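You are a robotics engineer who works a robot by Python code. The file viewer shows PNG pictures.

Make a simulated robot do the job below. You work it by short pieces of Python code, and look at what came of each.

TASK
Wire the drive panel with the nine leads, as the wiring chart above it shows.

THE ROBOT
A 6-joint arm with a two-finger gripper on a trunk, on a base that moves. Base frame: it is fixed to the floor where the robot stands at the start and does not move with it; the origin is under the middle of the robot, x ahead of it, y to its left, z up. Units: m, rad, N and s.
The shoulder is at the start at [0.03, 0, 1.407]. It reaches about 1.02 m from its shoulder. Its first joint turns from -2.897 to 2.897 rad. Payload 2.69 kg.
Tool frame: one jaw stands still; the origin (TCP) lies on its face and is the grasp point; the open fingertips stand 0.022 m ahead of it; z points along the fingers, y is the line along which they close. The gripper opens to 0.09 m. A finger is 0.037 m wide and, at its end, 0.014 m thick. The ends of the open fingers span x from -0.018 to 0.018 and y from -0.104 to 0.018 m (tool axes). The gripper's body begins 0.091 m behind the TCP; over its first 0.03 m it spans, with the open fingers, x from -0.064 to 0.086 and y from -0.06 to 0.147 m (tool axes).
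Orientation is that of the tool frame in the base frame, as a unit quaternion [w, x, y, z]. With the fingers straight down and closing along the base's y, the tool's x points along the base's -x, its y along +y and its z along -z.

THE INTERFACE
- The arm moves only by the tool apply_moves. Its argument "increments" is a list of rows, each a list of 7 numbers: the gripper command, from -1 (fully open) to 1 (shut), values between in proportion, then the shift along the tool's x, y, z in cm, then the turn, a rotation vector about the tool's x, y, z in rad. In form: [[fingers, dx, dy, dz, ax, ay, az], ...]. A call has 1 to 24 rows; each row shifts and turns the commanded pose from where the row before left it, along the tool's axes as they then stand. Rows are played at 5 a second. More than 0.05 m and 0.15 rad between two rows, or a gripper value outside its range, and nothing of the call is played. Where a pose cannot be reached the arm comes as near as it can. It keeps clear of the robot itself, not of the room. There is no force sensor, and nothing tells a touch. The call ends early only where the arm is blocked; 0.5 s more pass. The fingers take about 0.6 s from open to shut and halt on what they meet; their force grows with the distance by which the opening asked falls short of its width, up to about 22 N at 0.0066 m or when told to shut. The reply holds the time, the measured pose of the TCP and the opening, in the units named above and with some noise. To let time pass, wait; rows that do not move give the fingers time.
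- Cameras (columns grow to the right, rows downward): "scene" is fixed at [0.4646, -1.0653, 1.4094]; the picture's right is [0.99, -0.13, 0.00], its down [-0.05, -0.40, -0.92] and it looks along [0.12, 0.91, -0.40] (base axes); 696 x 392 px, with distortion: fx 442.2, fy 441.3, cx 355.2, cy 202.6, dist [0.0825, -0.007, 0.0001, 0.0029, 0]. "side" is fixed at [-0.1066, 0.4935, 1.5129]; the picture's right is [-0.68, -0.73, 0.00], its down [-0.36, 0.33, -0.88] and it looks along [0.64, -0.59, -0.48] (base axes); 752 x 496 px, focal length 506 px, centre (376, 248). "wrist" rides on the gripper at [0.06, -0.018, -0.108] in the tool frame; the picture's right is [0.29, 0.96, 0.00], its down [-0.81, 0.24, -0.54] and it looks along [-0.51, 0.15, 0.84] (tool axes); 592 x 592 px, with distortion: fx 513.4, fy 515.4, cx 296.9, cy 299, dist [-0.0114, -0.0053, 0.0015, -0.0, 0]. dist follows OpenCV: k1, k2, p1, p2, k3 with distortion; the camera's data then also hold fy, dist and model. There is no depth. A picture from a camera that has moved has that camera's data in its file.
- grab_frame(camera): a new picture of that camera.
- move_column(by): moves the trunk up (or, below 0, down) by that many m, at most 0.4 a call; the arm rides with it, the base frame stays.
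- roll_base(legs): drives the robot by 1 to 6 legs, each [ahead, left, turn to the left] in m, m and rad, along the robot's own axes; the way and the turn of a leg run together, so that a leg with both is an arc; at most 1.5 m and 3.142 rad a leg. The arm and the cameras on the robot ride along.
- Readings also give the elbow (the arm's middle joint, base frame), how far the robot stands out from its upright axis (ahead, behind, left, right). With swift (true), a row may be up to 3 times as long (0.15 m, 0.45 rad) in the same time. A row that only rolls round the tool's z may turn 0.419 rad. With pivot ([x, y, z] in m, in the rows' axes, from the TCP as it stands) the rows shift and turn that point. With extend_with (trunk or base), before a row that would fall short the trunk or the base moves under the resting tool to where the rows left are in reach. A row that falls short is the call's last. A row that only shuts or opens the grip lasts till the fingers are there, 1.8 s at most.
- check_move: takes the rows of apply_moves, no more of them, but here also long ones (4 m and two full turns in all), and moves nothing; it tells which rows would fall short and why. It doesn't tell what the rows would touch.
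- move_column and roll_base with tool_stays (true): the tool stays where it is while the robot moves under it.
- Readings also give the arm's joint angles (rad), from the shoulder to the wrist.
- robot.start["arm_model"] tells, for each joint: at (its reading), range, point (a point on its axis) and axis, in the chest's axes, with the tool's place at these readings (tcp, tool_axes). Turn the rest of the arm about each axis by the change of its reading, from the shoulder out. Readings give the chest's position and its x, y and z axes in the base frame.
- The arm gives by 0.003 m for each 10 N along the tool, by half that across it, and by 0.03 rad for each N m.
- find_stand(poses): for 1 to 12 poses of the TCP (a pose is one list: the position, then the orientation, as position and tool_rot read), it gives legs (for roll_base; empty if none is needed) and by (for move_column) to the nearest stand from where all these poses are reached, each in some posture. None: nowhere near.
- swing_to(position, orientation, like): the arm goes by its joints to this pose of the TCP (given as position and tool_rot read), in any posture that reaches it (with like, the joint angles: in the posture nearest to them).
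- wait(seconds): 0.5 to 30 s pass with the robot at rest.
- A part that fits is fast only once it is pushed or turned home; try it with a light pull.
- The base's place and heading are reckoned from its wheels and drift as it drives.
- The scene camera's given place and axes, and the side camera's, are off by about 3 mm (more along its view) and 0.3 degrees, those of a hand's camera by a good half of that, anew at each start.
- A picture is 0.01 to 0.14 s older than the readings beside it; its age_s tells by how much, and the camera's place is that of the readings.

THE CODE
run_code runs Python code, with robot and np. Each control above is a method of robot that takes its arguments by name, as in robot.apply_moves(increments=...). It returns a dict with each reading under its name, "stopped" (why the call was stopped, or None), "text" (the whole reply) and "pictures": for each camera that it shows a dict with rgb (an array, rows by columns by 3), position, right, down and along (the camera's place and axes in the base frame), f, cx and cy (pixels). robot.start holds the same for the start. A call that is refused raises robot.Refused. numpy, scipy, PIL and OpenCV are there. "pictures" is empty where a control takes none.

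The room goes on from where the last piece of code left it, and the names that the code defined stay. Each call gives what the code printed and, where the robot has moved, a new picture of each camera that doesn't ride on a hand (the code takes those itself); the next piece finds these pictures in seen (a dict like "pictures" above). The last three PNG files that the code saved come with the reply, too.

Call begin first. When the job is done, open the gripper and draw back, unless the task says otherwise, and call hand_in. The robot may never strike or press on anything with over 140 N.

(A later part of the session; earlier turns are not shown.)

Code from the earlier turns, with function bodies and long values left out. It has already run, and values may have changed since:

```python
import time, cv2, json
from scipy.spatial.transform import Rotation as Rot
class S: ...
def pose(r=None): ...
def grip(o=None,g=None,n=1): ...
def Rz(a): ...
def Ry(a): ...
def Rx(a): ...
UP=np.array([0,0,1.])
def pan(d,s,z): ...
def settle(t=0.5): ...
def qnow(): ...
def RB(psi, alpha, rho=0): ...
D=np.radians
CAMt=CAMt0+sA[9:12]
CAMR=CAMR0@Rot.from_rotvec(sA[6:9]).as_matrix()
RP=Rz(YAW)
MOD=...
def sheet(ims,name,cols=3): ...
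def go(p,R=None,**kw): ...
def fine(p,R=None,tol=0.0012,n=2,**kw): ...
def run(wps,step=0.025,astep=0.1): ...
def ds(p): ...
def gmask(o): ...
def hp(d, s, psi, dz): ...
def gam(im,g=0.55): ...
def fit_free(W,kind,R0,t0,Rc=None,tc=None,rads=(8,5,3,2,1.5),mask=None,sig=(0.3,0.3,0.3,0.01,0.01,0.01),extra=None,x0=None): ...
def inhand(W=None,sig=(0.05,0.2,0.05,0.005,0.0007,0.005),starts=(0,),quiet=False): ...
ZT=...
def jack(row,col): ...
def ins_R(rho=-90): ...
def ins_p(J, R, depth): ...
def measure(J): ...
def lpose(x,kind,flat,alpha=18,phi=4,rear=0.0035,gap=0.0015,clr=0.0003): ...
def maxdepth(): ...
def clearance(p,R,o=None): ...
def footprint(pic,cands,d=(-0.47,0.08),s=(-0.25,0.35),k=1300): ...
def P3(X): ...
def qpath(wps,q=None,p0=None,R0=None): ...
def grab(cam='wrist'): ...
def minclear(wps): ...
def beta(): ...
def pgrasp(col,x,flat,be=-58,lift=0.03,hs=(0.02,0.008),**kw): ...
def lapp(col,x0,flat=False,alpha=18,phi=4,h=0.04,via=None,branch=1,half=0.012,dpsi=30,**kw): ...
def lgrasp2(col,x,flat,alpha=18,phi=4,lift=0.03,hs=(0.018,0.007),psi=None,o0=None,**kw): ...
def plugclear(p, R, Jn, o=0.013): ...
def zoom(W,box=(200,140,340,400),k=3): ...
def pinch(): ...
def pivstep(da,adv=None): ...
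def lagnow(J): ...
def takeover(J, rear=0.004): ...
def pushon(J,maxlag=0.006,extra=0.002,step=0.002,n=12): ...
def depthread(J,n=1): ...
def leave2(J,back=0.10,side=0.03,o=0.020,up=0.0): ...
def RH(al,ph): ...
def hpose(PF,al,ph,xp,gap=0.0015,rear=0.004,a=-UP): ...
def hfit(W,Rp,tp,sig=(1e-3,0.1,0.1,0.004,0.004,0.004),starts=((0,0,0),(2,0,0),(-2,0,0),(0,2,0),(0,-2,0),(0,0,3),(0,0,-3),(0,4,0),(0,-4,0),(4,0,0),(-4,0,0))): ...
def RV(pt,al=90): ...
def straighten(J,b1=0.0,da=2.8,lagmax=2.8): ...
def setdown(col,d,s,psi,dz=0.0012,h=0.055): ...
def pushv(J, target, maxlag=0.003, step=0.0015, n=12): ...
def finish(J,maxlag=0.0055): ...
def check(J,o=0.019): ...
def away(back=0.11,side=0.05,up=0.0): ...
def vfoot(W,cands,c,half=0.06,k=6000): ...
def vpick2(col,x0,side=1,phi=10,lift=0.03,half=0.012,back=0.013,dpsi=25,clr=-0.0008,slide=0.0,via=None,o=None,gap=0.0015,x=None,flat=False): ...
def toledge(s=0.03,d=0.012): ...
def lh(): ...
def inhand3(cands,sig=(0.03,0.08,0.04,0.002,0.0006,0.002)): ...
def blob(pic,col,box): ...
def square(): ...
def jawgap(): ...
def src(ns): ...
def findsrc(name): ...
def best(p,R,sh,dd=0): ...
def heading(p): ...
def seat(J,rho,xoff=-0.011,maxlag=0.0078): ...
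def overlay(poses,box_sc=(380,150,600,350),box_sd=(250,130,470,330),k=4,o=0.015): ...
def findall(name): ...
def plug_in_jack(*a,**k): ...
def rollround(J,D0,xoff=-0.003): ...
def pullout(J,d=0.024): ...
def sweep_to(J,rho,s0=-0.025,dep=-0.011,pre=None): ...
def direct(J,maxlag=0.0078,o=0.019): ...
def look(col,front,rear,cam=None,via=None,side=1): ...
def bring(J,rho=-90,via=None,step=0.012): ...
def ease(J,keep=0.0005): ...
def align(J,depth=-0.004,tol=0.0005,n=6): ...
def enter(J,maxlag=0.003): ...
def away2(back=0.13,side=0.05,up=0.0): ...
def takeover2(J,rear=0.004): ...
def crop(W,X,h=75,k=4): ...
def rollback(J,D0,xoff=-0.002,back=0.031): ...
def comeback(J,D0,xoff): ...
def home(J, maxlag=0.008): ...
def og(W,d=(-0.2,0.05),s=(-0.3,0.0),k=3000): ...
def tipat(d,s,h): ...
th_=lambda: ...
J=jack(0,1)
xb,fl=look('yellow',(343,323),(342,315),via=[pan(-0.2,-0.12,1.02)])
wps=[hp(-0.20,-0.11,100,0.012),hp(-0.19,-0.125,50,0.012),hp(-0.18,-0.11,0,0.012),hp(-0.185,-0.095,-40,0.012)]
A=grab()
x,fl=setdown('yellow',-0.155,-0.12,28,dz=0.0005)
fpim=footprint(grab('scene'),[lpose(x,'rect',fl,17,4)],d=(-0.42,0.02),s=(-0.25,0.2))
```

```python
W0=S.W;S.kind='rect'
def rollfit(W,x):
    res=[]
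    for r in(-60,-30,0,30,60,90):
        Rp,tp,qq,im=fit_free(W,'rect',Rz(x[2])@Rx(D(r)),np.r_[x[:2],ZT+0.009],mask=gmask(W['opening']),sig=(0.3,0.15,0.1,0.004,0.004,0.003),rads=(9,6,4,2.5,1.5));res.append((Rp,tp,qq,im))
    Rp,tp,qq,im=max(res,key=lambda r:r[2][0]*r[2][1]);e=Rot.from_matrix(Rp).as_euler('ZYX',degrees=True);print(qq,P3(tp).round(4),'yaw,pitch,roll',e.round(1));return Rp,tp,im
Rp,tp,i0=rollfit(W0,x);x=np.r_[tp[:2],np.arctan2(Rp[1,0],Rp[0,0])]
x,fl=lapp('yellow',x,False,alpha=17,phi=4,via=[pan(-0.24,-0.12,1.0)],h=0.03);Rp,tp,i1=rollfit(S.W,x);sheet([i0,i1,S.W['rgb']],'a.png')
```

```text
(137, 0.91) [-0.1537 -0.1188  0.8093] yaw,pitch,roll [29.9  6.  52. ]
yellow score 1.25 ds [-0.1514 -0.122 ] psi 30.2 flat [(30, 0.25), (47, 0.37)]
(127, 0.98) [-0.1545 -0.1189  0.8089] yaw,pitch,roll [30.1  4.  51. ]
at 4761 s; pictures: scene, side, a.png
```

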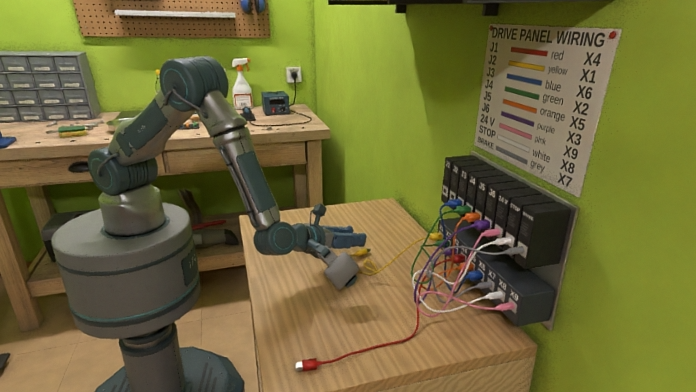

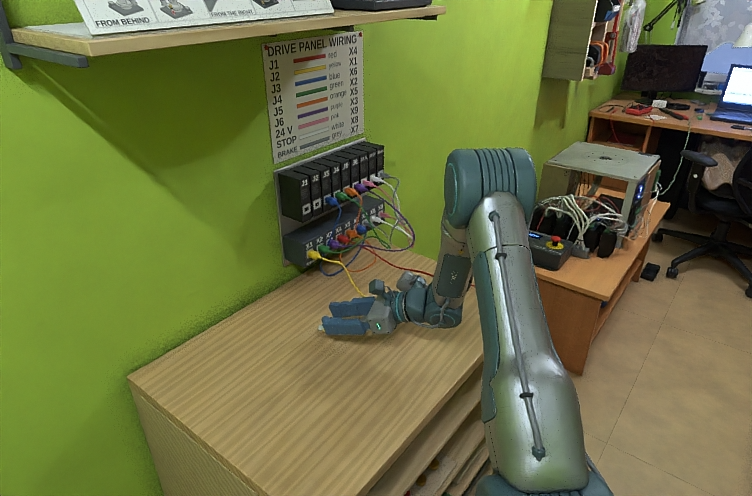

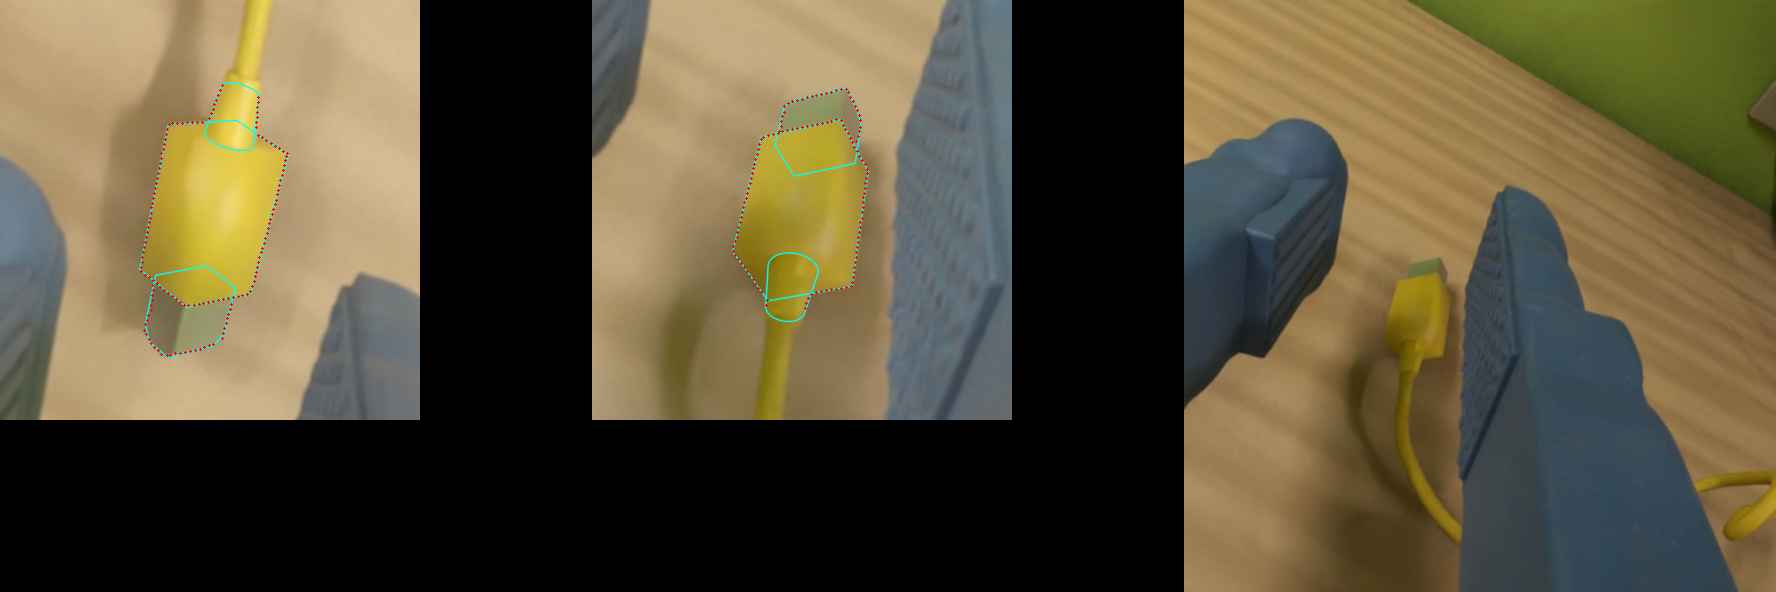

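```python
ims=[]
for h in(0.016,0.008,0.002):
    x=np.r_[tp[:2],np.arctan2(Rp[1,0],Rp[0,0])];pg,Rg=lpose(x,'rect',True,17,4,rear=0.004,gap=0.006);fine(pg+[0,0,h],Rg,n=1,step=0.006);W=grab();Rp,tp,im=rollfit(W,x);ims.append(im)
sheet(ims+[W['rgb']],'a.png',cols=2)
```

```text
(141, 0.91) [-0.1546 -0.1188  0.8094] yaw,pitch,roll [29.8  3.9 50.4]
(141, 0.9) [-0.1539 -0.1181  0.8093] yaw,pitch,roll [29.9  3.9 50.2]
(147, 0.92) [-0.1548 -0.1191  0.809 ] yaw,pitch,roll [30.   3.1 50.6]
at 4767 s; pictures: scene, side, a.png
```

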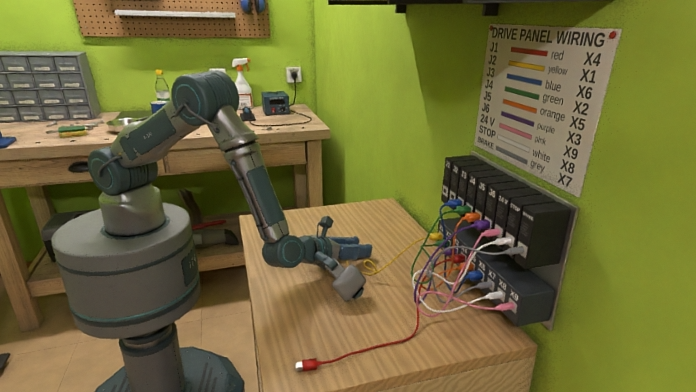

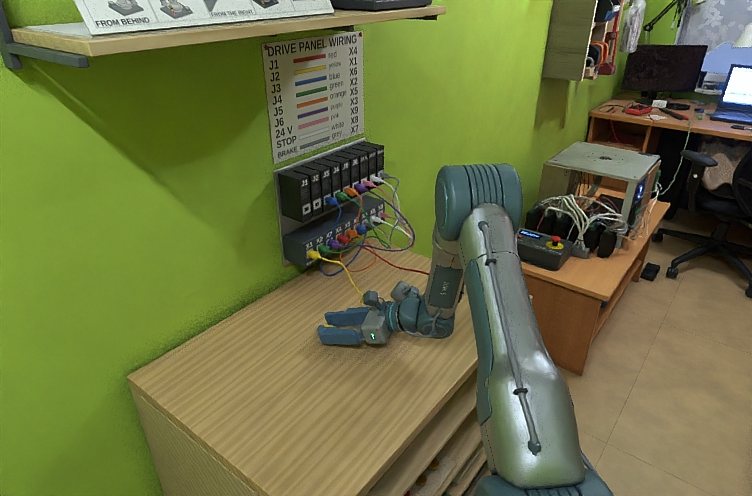

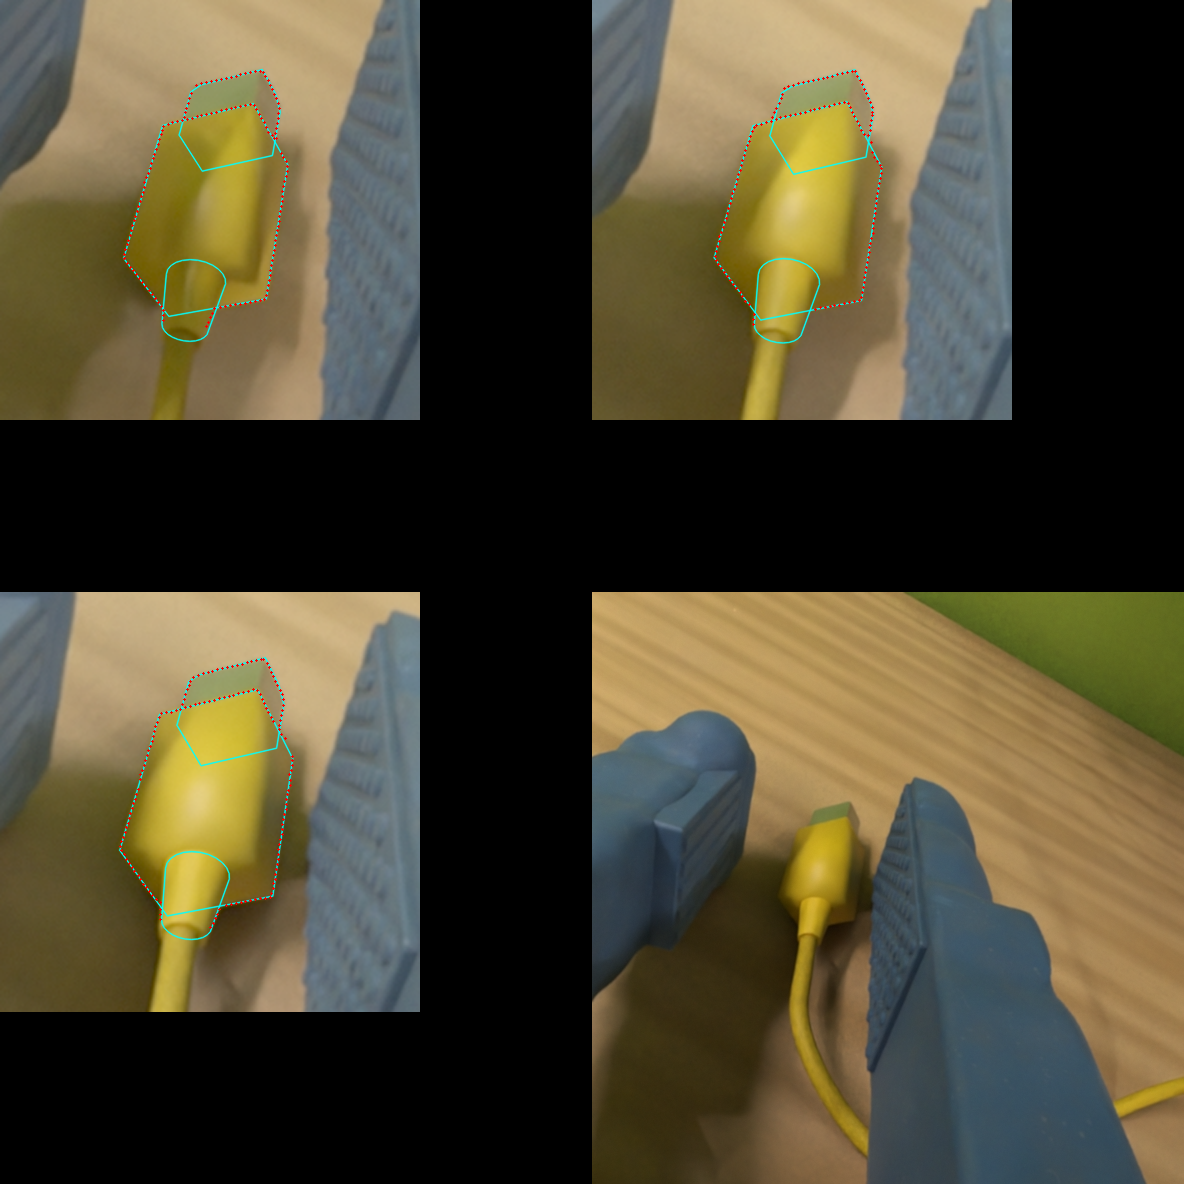

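```python
x=np.r_[tp[:2],np.arctan2(Rp[1,0],Rp[0,0])];pg,Rg=lpose(x,'rect',True,17,4,rear=0.004,gap=0.0085);print(fine(pg+[0,0,0.0005],Rg,n=1,step=0.004));ims=[]
for o in(0.027,0.0235,0.020):
    grip(o,n=3);settle();W=grab();Rp,tp,im=rollfit(W,np.r_[tp[:2],x[2]]);ims.append(im);print(S.last['opening'])
sheet(ims+[W['rgb']],'a.png',cols=4)
```

```text
[ 0.3163  0.1841 -0.0651]
(152, 0.94) [-0.1553 -0.119   0.8096] yaw,pitch,roll [29.9  3.1 50.5]
0.0267
(58, 0.39) [-0.1531 -0.1176  0.807 ] yaw,pitch,roll [ 29.    1.7 -21.2]
0.0229
(53, 0.43) [-0.1438 -0.117   0.7999] yaw,pitch,roll [25.7 -1.8 48.5]
0.02
at 4773 s; pictures: scene, side
```

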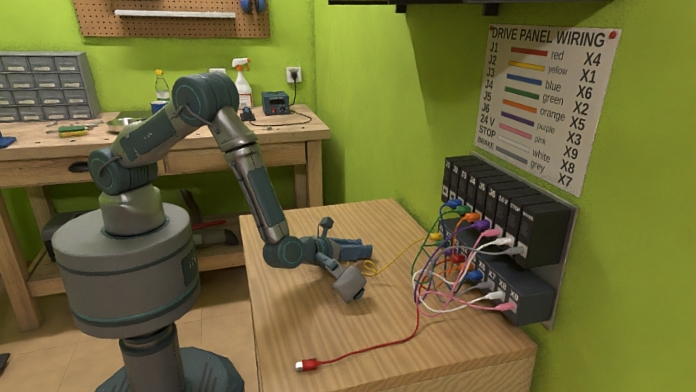

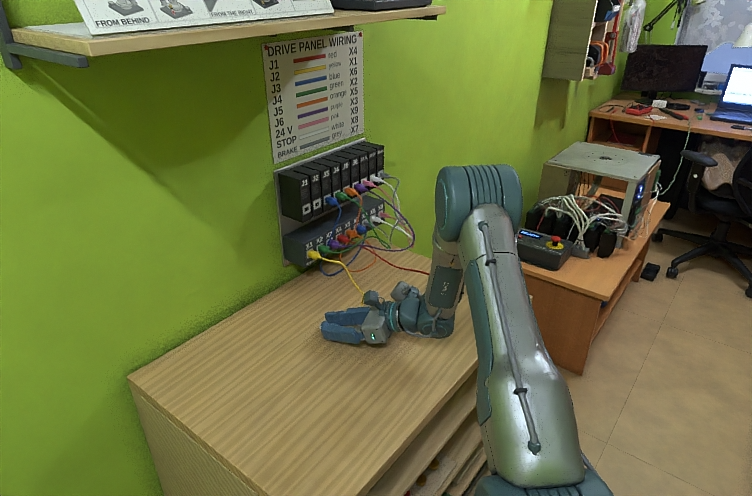

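```python
sheet(ims+[cv2.resize(gam(W['rgb'],0.7)[170:400,150:380],(420,420),interpolation=cv2.INTER_CUBIC)],'a.png',cols=4)
```

```text
at 4773 s; pictures: a.png
```

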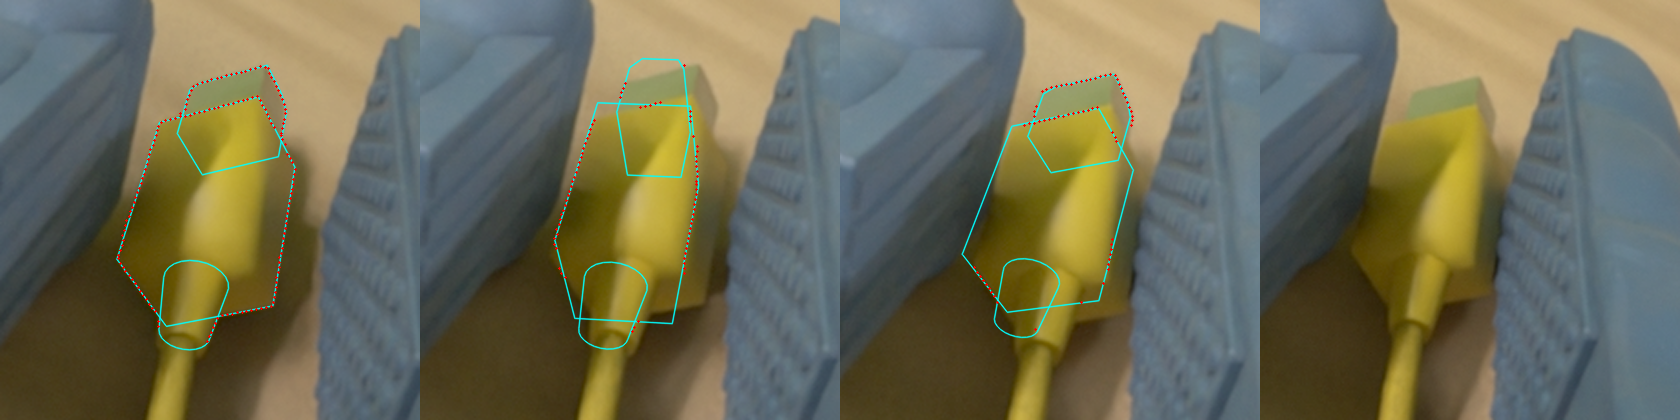

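```python
log=[grip(g=1,n=2)];ims=[]
for i in range(3):
    settle(3);log.append(S.last['opening']);W=grab();ims.append(cv2.resize(gam(W['rgb'],0.7)[170:400,150:380],(460,460),interpolation=cv2.INTER_CUBIC))
print(log);sheet(ims,'a.png')
```

```text
[0.0184, 0.0184, 0.0184, 0.0184]
at 4783 s; pictures: scene, side, a.png
```

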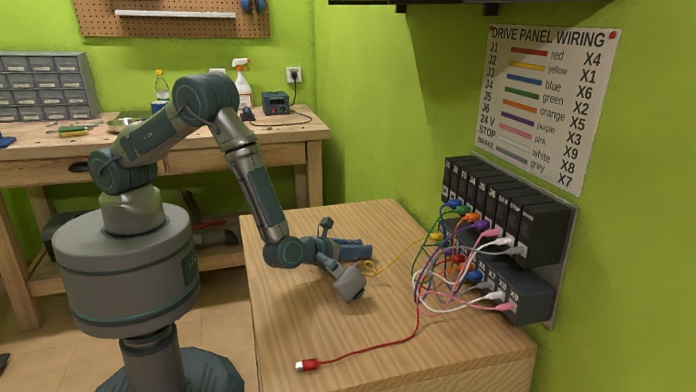

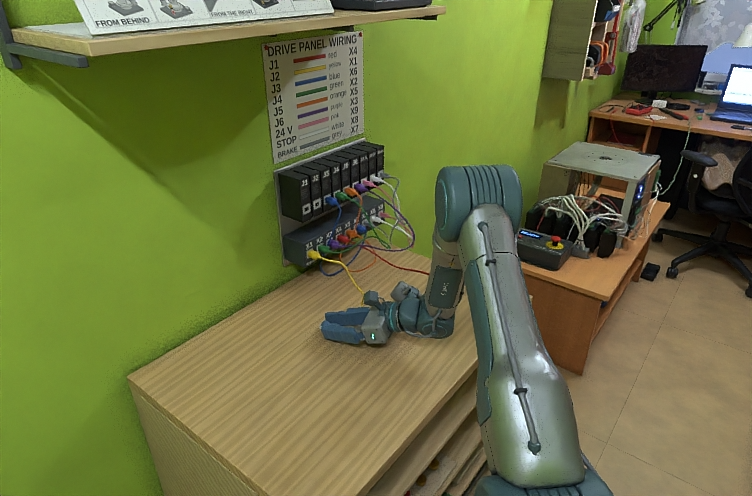

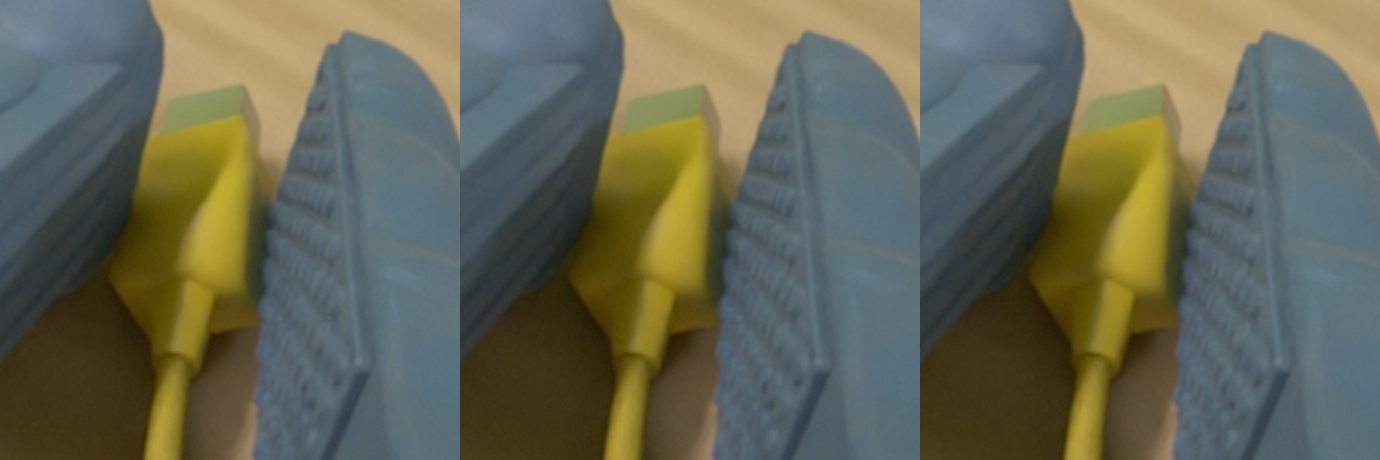

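```python
pm,Rm=pose();go(S.cp+UP*0.03,step=0.008);settle();W=grab();print(S.last['opening']);res=[]
for r in(50,56):
  for y in(-0.0095,-0.0105):
    Rh0=Rm.T@Rz(x[2])@Ry(D(3))@Rx(D(r));th0=Rm.T@(pan(-0.155,-0.119,0.8094)-pm);th0[1]=y
    res.append(fit_free(W,'rect',Rh0,th0,CAMR,CAMt,sig=(0.08,0.05,0.05,0.0015,0.0008,0.001),mask=gmask(W['opening']),rads=(6,4,2.5,1.5)));print(res[-1][2],(res[-1][1]*1000).round(1),Rot.from_matrix(RB(0,0,0)@res[-1][0]).as_euler('YZX',degrees=True).round(1))
S.Rh,S.th,qq,im=max(res,key=lambda r:r[2][0]*r[2][1]);S.flat=True;print(th0,beta(),'maxdepth %.1f'%(maxdepth()*1000));sheet([im,gam(W['rgb'],0.7)],'a.png')
for a in(90,-90):
    R=RP@Rx(D(a))@S.Rh.T;print(a,(RP.T@R).round(2))
```

```text
0.0184
(98, 0.98) [-7.6 -9.5 24.5] [-14.8   1.2  55.5]
(98, 0.98) [-7.6 -9.5 24.5] [-14.7   1.2  55.5]
(97, 0.97) [-7.6 -9.5 24.5] [-14.8   1.2  55.6]
(97, 0.98) [-7.6 -9.5 24.5] [-14.7   1.2  55.6]
[-0.0075 -0.0105  0.0243] 14.752241005479757 maxdepth 8.9
90 [[ 0.25 -0.02  0.97]
 [-0.55 -0.82  0.13]
 [ 0.79 -0.57 -0.22]]
-90 [[ 0.25 -0.02  0.97]
 [ 0.55  0.82 -0.13]
 [-0.79  0.57  0.22]]
at 4785 s; pictures: scene, side, a.png
```

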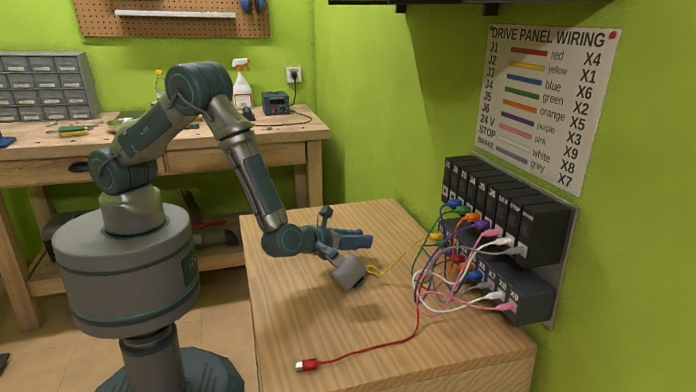

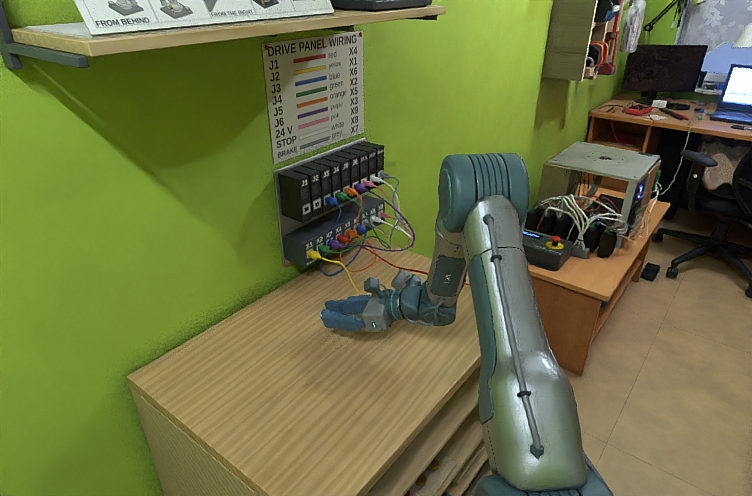

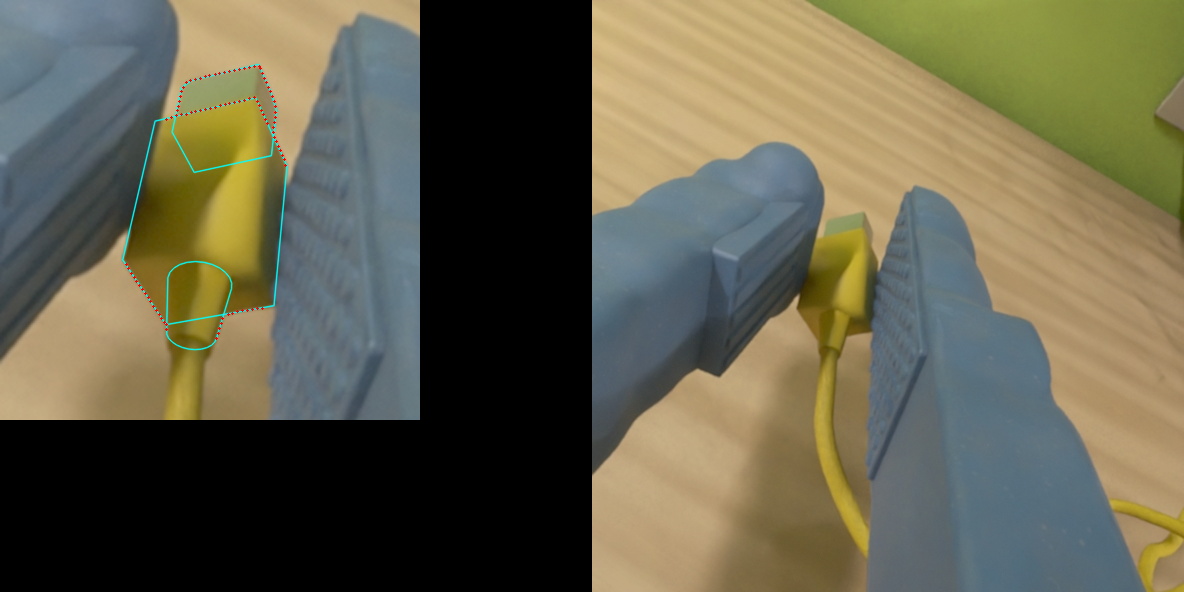

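```python
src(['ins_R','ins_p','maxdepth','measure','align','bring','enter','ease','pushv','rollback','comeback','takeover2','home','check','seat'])
print(pose(), qnow())
```

```text
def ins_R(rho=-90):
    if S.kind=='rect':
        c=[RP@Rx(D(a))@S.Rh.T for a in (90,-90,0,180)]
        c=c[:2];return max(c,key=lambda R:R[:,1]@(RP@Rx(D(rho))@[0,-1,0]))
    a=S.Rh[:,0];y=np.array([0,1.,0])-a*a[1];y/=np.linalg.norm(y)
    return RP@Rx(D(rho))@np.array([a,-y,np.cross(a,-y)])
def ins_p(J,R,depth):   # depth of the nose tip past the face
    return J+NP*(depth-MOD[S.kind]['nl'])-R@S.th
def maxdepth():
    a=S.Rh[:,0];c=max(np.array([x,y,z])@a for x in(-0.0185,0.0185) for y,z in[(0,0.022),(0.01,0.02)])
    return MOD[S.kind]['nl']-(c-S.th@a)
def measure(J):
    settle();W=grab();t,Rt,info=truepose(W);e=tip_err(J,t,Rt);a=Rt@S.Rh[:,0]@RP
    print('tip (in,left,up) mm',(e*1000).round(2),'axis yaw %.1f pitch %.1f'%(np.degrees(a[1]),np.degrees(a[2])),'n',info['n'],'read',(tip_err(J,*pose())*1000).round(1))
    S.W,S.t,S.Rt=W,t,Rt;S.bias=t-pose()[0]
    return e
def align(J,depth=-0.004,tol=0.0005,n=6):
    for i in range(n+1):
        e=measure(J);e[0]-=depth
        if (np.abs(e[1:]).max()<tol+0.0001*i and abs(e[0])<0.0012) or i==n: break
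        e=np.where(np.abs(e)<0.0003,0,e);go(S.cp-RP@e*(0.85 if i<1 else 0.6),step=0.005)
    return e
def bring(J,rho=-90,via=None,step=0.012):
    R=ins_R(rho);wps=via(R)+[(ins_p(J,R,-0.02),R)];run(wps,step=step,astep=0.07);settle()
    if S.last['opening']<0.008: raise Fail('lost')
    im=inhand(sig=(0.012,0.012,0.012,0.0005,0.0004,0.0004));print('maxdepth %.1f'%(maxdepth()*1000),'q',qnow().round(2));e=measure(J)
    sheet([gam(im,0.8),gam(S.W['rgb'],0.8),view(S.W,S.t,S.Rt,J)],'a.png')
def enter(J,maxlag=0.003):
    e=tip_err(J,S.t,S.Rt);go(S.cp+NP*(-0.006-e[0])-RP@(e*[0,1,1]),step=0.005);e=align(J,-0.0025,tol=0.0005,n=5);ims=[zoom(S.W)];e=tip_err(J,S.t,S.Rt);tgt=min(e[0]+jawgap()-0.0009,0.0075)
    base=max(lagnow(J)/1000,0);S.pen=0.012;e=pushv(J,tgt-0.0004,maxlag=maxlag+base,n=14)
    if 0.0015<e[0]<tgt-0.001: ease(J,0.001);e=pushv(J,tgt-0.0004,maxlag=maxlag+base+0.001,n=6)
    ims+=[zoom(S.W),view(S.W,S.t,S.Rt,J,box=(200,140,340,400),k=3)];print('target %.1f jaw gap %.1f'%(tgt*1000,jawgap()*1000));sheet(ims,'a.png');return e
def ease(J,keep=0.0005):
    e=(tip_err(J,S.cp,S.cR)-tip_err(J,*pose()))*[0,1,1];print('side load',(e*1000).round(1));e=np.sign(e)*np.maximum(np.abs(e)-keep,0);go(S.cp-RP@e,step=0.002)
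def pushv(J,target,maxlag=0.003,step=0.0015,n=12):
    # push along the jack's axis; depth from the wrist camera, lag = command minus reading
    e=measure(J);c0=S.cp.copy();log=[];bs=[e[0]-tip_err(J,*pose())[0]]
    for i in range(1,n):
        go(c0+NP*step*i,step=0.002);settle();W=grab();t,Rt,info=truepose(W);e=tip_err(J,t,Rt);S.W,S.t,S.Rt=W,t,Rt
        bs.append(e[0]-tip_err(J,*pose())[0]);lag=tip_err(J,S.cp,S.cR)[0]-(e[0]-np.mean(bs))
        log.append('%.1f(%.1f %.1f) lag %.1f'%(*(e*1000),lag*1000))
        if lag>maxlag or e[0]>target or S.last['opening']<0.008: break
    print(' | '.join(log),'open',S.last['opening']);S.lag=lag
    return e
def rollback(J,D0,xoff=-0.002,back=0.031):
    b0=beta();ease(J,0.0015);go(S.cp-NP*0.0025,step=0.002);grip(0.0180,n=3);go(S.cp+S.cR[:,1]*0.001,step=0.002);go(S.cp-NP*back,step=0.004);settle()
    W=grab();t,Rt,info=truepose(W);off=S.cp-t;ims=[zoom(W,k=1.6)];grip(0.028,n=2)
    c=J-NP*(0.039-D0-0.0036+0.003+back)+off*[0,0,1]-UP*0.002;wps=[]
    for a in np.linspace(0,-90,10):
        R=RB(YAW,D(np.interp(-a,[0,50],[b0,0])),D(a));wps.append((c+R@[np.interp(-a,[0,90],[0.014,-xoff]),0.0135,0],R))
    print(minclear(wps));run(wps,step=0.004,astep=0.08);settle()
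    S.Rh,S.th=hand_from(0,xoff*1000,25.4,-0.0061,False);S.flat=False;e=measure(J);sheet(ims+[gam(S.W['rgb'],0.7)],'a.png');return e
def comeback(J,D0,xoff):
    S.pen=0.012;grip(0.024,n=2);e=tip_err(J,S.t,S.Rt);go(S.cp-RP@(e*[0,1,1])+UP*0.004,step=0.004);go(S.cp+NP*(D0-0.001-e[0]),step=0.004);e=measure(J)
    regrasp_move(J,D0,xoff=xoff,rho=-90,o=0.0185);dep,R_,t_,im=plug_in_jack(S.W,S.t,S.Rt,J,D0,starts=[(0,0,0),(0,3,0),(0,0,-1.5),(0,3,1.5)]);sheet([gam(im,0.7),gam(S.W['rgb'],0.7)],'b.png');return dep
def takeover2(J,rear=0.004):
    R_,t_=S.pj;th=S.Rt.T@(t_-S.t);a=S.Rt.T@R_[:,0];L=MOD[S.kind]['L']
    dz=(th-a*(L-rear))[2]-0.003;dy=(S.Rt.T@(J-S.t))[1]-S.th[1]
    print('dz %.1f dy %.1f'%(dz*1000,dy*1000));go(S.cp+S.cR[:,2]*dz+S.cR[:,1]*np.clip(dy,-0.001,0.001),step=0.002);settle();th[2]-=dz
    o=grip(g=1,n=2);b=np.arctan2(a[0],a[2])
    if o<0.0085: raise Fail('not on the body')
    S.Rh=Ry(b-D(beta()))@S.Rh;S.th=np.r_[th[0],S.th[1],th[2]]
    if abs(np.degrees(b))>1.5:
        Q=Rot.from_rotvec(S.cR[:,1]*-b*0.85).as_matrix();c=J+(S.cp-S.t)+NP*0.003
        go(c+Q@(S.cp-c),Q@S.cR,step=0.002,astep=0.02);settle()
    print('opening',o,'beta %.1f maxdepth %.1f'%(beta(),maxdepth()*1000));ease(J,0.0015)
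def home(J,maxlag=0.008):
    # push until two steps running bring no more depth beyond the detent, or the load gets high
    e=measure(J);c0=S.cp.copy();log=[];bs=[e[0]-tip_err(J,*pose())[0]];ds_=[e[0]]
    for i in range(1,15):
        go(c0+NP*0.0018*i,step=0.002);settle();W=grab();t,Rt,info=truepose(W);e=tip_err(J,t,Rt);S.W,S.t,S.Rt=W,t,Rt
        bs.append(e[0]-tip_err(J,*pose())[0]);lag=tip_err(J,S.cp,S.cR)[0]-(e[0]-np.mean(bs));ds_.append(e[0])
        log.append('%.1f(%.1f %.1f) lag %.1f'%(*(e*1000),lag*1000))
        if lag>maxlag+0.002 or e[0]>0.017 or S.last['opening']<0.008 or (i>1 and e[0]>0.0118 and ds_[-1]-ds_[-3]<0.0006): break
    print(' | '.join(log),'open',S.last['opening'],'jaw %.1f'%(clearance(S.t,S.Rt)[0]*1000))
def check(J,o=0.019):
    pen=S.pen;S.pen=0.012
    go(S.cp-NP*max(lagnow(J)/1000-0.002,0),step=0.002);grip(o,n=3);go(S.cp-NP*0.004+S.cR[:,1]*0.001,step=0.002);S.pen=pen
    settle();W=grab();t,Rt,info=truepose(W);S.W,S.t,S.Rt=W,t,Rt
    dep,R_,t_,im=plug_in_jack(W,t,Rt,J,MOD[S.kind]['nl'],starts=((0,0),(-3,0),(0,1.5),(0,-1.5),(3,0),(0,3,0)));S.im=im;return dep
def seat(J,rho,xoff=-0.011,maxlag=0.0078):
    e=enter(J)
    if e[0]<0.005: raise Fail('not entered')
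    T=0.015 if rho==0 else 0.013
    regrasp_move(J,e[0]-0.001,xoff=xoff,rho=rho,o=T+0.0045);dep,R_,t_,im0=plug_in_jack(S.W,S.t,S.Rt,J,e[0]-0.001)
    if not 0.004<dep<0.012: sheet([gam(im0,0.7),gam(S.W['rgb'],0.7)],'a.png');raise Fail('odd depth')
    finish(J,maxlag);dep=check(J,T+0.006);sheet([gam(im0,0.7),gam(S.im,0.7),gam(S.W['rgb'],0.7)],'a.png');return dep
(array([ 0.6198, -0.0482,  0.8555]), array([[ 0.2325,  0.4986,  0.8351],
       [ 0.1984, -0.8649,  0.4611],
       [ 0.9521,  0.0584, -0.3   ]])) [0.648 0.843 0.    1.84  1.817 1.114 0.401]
at 4785 s; pictures: none, as the robot has not moved
```

```python
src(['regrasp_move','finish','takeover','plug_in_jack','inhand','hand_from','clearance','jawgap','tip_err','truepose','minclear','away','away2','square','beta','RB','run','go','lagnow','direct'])
print(MOD)
W=grab();sheet([gam(W['rgb'],0.8),grab('side')['rgb']],'a.png')
```

```text
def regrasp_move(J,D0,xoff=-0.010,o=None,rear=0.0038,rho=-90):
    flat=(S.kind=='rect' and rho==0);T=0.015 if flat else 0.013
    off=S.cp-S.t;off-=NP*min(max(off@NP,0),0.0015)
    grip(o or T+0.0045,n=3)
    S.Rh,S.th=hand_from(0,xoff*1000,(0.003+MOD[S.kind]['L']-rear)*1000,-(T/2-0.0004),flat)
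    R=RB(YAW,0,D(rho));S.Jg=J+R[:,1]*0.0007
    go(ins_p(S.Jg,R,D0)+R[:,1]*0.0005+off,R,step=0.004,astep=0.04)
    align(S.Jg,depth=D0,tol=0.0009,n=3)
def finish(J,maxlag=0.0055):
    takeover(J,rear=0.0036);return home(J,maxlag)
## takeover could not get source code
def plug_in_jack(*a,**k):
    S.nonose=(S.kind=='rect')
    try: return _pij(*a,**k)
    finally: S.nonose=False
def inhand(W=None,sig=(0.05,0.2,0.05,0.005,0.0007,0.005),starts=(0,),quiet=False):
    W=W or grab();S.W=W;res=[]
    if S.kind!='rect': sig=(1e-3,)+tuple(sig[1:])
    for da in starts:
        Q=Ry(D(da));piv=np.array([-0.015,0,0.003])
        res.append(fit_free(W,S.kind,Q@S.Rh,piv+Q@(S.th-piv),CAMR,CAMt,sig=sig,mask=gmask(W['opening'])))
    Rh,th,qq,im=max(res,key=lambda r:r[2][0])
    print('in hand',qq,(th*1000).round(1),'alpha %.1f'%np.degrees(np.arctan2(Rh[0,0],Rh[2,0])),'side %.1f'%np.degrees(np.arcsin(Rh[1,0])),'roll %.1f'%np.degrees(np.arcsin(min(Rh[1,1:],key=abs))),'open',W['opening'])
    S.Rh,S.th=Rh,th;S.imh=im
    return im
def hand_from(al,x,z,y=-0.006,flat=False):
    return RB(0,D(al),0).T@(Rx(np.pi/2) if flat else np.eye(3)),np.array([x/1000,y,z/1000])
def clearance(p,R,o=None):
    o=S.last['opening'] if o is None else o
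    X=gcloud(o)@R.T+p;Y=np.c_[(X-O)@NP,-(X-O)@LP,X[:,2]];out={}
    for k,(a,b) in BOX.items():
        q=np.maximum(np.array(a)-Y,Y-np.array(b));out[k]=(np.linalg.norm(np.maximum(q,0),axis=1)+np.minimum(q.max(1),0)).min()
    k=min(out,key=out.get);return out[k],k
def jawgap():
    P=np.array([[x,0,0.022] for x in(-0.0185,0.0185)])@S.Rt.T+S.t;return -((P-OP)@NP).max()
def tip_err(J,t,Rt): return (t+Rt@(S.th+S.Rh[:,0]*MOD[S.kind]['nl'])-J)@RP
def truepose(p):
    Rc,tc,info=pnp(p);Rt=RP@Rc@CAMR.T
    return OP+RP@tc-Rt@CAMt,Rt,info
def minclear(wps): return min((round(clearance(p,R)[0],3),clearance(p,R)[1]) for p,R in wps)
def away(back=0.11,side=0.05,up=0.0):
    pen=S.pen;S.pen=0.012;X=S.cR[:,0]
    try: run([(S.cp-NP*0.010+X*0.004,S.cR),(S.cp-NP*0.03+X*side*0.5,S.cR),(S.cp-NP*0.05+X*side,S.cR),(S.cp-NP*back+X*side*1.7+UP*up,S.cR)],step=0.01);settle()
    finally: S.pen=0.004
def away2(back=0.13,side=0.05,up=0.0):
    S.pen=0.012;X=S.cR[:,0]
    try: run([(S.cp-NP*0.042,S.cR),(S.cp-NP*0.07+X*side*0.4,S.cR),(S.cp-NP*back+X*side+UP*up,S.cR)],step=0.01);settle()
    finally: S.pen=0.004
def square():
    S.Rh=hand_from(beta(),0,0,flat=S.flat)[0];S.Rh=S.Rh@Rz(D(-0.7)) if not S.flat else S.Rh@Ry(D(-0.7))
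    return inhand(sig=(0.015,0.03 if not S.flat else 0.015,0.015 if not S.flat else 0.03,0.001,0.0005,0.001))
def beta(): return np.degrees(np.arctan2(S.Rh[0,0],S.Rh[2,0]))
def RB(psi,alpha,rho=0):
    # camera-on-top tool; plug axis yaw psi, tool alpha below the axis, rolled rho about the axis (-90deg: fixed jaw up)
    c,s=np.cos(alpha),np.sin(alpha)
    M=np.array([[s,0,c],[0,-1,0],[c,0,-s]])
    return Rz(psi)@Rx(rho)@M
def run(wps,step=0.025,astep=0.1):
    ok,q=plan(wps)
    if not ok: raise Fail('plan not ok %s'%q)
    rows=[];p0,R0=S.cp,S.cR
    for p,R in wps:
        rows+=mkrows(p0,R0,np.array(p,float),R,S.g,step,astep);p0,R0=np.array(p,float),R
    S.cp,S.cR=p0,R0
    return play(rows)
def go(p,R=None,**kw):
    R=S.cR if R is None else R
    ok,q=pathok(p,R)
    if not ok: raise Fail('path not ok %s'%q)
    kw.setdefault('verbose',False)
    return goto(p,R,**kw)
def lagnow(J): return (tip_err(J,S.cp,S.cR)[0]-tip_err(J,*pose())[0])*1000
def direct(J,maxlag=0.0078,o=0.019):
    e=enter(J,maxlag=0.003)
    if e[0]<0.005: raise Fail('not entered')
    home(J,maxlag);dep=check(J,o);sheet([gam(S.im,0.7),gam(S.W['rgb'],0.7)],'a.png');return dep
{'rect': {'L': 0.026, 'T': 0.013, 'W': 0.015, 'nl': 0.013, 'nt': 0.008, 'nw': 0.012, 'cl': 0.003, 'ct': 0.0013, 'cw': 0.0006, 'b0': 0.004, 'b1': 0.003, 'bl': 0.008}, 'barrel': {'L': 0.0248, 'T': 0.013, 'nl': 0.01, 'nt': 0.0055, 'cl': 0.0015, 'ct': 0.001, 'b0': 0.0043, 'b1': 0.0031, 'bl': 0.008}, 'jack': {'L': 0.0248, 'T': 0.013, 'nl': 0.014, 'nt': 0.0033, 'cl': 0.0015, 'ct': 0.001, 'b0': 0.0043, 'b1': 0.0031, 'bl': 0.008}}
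at 4785 s; pictures: a.png
```

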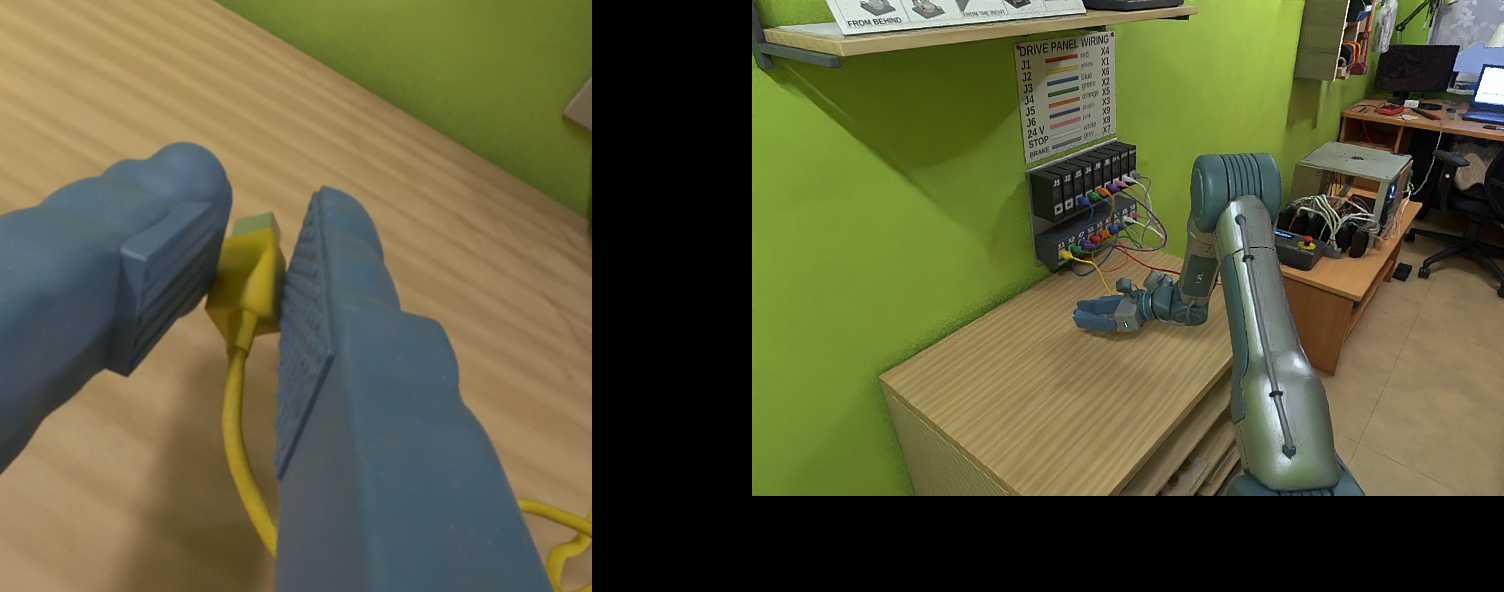

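```python
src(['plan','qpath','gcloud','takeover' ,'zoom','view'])
print([j['range'] for j in robot.start['arm_model']['joints']] if 'joints' in robot.start['arm_model'] else robot.start['arm_model'])
J=jack(1,2);print(J,ds(J))
R=ins_R(-145);print(R.T@RP)
print(ds(S.cp),S.cp)
for rho in(-145,-90,35):
    Rr=ins_R(rho);print(rho,clearance(ins_p(J,Rr,0.005),Rr))
```

```text
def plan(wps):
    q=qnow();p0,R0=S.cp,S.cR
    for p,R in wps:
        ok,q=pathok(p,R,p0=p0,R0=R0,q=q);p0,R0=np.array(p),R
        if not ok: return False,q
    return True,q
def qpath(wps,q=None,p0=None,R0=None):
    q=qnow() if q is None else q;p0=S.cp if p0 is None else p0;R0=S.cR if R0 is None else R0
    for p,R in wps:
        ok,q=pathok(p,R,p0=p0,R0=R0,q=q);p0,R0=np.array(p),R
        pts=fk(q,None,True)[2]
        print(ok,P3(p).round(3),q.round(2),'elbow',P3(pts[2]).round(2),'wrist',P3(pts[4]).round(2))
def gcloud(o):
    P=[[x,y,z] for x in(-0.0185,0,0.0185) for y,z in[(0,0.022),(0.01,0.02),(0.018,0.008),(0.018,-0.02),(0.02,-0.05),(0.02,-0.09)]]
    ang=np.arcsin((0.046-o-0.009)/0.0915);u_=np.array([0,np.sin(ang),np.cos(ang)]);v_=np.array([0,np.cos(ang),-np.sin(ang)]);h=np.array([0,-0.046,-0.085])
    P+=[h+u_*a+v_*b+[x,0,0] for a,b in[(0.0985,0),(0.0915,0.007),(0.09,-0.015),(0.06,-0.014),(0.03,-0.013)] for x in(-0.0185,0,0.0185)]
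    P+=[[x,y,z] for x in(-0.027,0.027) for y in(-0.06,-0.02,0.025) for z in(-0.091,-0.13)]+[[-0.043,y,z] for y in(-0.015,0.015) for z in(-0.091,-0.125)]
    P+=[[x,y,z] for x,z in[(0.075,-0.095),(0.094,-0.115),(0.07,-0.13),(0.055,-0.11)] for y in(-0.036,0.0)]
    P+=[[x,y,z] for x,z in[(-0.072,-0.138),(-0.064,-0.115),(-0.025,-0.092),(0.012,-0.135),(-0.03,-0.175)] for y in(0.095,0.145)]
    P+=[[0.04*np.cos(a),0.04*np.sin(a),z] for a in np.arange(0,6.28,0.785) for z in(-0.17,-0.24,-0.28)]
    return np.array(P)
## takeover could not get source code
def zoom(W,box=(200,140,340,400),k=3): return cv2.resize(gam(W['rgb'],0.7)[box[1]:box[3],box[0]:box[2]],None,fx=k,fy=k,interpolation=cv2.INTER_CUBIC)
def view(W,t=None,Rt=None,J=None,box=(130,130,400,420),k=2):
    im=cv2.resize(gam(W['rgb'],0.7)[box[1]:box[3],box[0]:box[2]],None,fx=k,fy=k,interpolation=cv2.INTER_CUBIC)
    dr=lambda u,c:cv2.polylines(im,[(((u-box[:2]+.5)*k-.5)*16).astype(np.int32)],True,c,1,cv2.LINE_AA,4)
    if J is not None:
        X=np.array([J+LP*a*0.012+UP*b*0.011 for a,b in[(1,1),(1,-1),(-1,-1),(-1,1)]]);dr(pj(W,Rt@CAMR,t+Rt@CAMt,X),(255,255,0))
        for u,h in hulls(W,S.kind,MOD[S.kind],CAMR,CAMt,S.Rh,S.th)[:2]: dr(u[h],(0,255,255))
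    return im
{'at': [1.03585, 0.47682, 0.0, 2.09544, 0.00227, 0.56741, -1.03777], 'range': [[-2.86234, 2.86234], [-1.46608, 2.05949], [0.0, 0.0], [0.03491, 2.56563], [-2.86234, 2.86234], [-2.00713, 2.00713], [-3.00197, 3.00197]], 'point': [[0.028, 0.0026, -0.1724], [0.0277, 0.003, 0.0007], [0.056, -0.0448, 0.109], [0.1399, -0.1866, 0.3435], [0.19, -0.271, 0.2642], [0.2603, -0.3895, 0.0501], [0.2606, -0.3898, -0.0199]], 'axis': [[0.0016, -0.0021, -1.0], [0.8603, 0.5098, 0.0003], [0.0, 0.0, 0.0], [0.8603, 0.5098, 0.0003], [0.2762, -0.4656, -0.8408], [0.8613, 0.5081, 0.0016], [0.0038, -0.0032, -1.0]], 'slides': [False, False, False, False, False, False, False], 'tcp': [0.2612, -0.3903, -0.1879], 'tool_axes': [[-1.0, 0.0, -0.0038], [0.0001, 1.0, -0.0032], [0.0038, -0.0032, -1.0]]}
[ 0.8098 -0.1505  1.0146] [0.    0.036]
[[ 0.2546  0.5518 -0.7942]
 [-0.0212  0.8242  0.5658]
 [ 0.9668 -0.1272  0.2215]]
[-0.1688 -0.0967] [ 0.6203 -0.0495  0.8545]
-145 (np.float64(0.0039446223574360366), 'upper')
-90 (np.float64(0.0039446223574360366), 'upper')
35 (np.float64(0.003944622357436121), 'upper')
at 4785 s; pictures: none, as the robot has not moved
```

```python
R=ins_R(-145)
def Rr(psi,rho): return RB(D(psi),D(14.8),D(rho))
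via=[(pan(-0.165,-0.085,0.90),Rr(25,-15)),(pan(-0.15,-0.065,0.94),Rr(18,-50)),(pan(-0.135,-0.04,0.97),Rr(12,-90)),(pan(-0.125,-0.01,1.0),Rr(10,-120)),(ins_p(J,R,-0.06),R),(ins_p(J,R,-0.02),R),(ins_p(J,R,0.013),R)]
qpath(via)
print(minclear(via[:-1]))
```

```text
True [-0.165 -0.085  0.9  ] [0.64 0.76 0.   1.9  1.98 1.09 0.18] elbow [-0.53 -0.19  1.27] wrist [-0.39 -0.04  0.96]
True [-0.15  -0.065  0.94 ] [ 0.57  0.69  0.    1.98  2.34  1.05 -0.55] elbow [-0.54 -0.22  1.29] wrist [-0.38 -0.08  0.98]
True [-0.135 -0.04   0.97 ] [ 0.53  0.71  0.    1.96  2.62  1.16 -1.35] elbow [-0.52 -0.22  1.29] wrist [-0.37 -0.09  0.97]
True [-0.125 -0.01   1.   ] [ 0.56  0.75  0.    1.87  2.61  1.25 -1.82] elbow [-0.52 -0.21  1.28] wrist [-0.36 -0.06  0.97]
True [-0.095  0.021  1.009] [ 0.59  0.87  0.    1.65  2.5   1.29 -2.16] elbow [-0.5  -0.18  1.24] wrist [-0.33 -0.01  0.96]
True [-0.055  0.021  1.009] [ 0.55  0.92  0.    1.53  2.53  1.22 -2.14] elbow [-0.49 -0.19  1.22] wrist [-0.29 -0.01  0.96]
would hit upper -4.1
False [-0.022  0.021  1.009] [ 0.51  0.97  0.    1.43  2.55  1.16 -2.12] elbow [-0.47 -0.19  1.2 ] wrist [-0.25 -0.01  0.96]
(np.float64(0.029), 'upper')
at 4785 s; pictures: none, as the robot has not moved
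```

```python
run(via[:3],step=0.01,astep=0.07);settle()
W=grab();print(S.last['opening']);im=inhand(W,sig=(0.02,0.02,0.02,0.001,0.0005,0.001))
sd=grab('side')['rgb'];sc=grab('scene')['rgb']
sheet([gam(W['rgb'],0.8),cv2.resize(sd[130:360,230:500],None,fx=2.5,fy=2.5,interpolation=cv2.INTER_CUBIC),cv2.resize(sc[110:340,300:560],None,fx=2.5,fy=2.5,interpolation=cv2.INTER_CUBIC)],'a.png')
```

```text
0.0184
in hand (90, 0.9) [-7.4 -9.4 24.2] alpha 15.2 side -1.4 roll -34.0 open 0.0184
at 4792 s; pictures: scene, side
```

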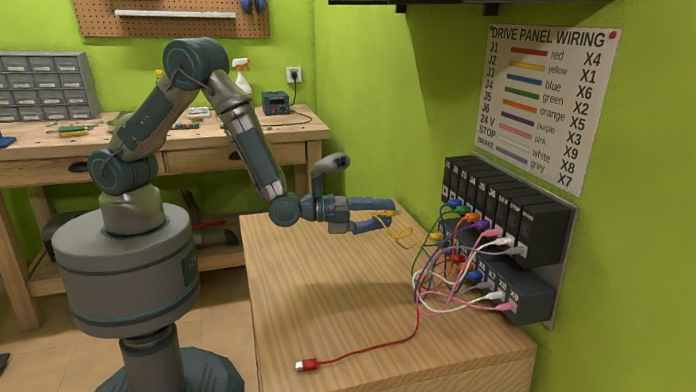

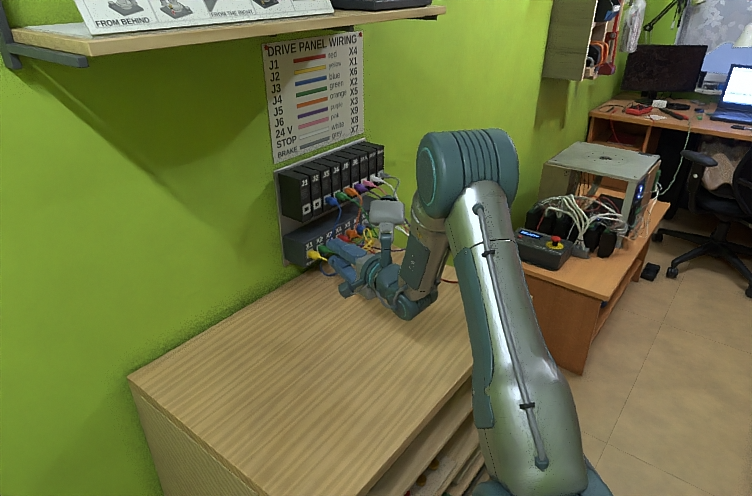

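```python
R=ins_R(-145)
run([via[3],(ins_p(J,R,-0.06),R)],step=0.01,astep=0.07);settle()
W=grab();print(S.last['opening']);im=inhand(W,sig=(0.02,0.02,0.02,0.001,0.0005,0.001))
sc=grab('scene')['rgb']
sheet([gam(W['rgb'],0.8),cv2.resize(sc[130:330,330:560],None,fx=3,fy=3,interpolation=cv2.INTER_CUBIC)],'a.png')
```

```text
0.0184
in hand (79, 0.81) [-7.2 -9.4 23.9] alpha 14.8 side -0.8 roll -33.7 open 0.0184
at 4796 s; pictures: scene, side, a.png
```

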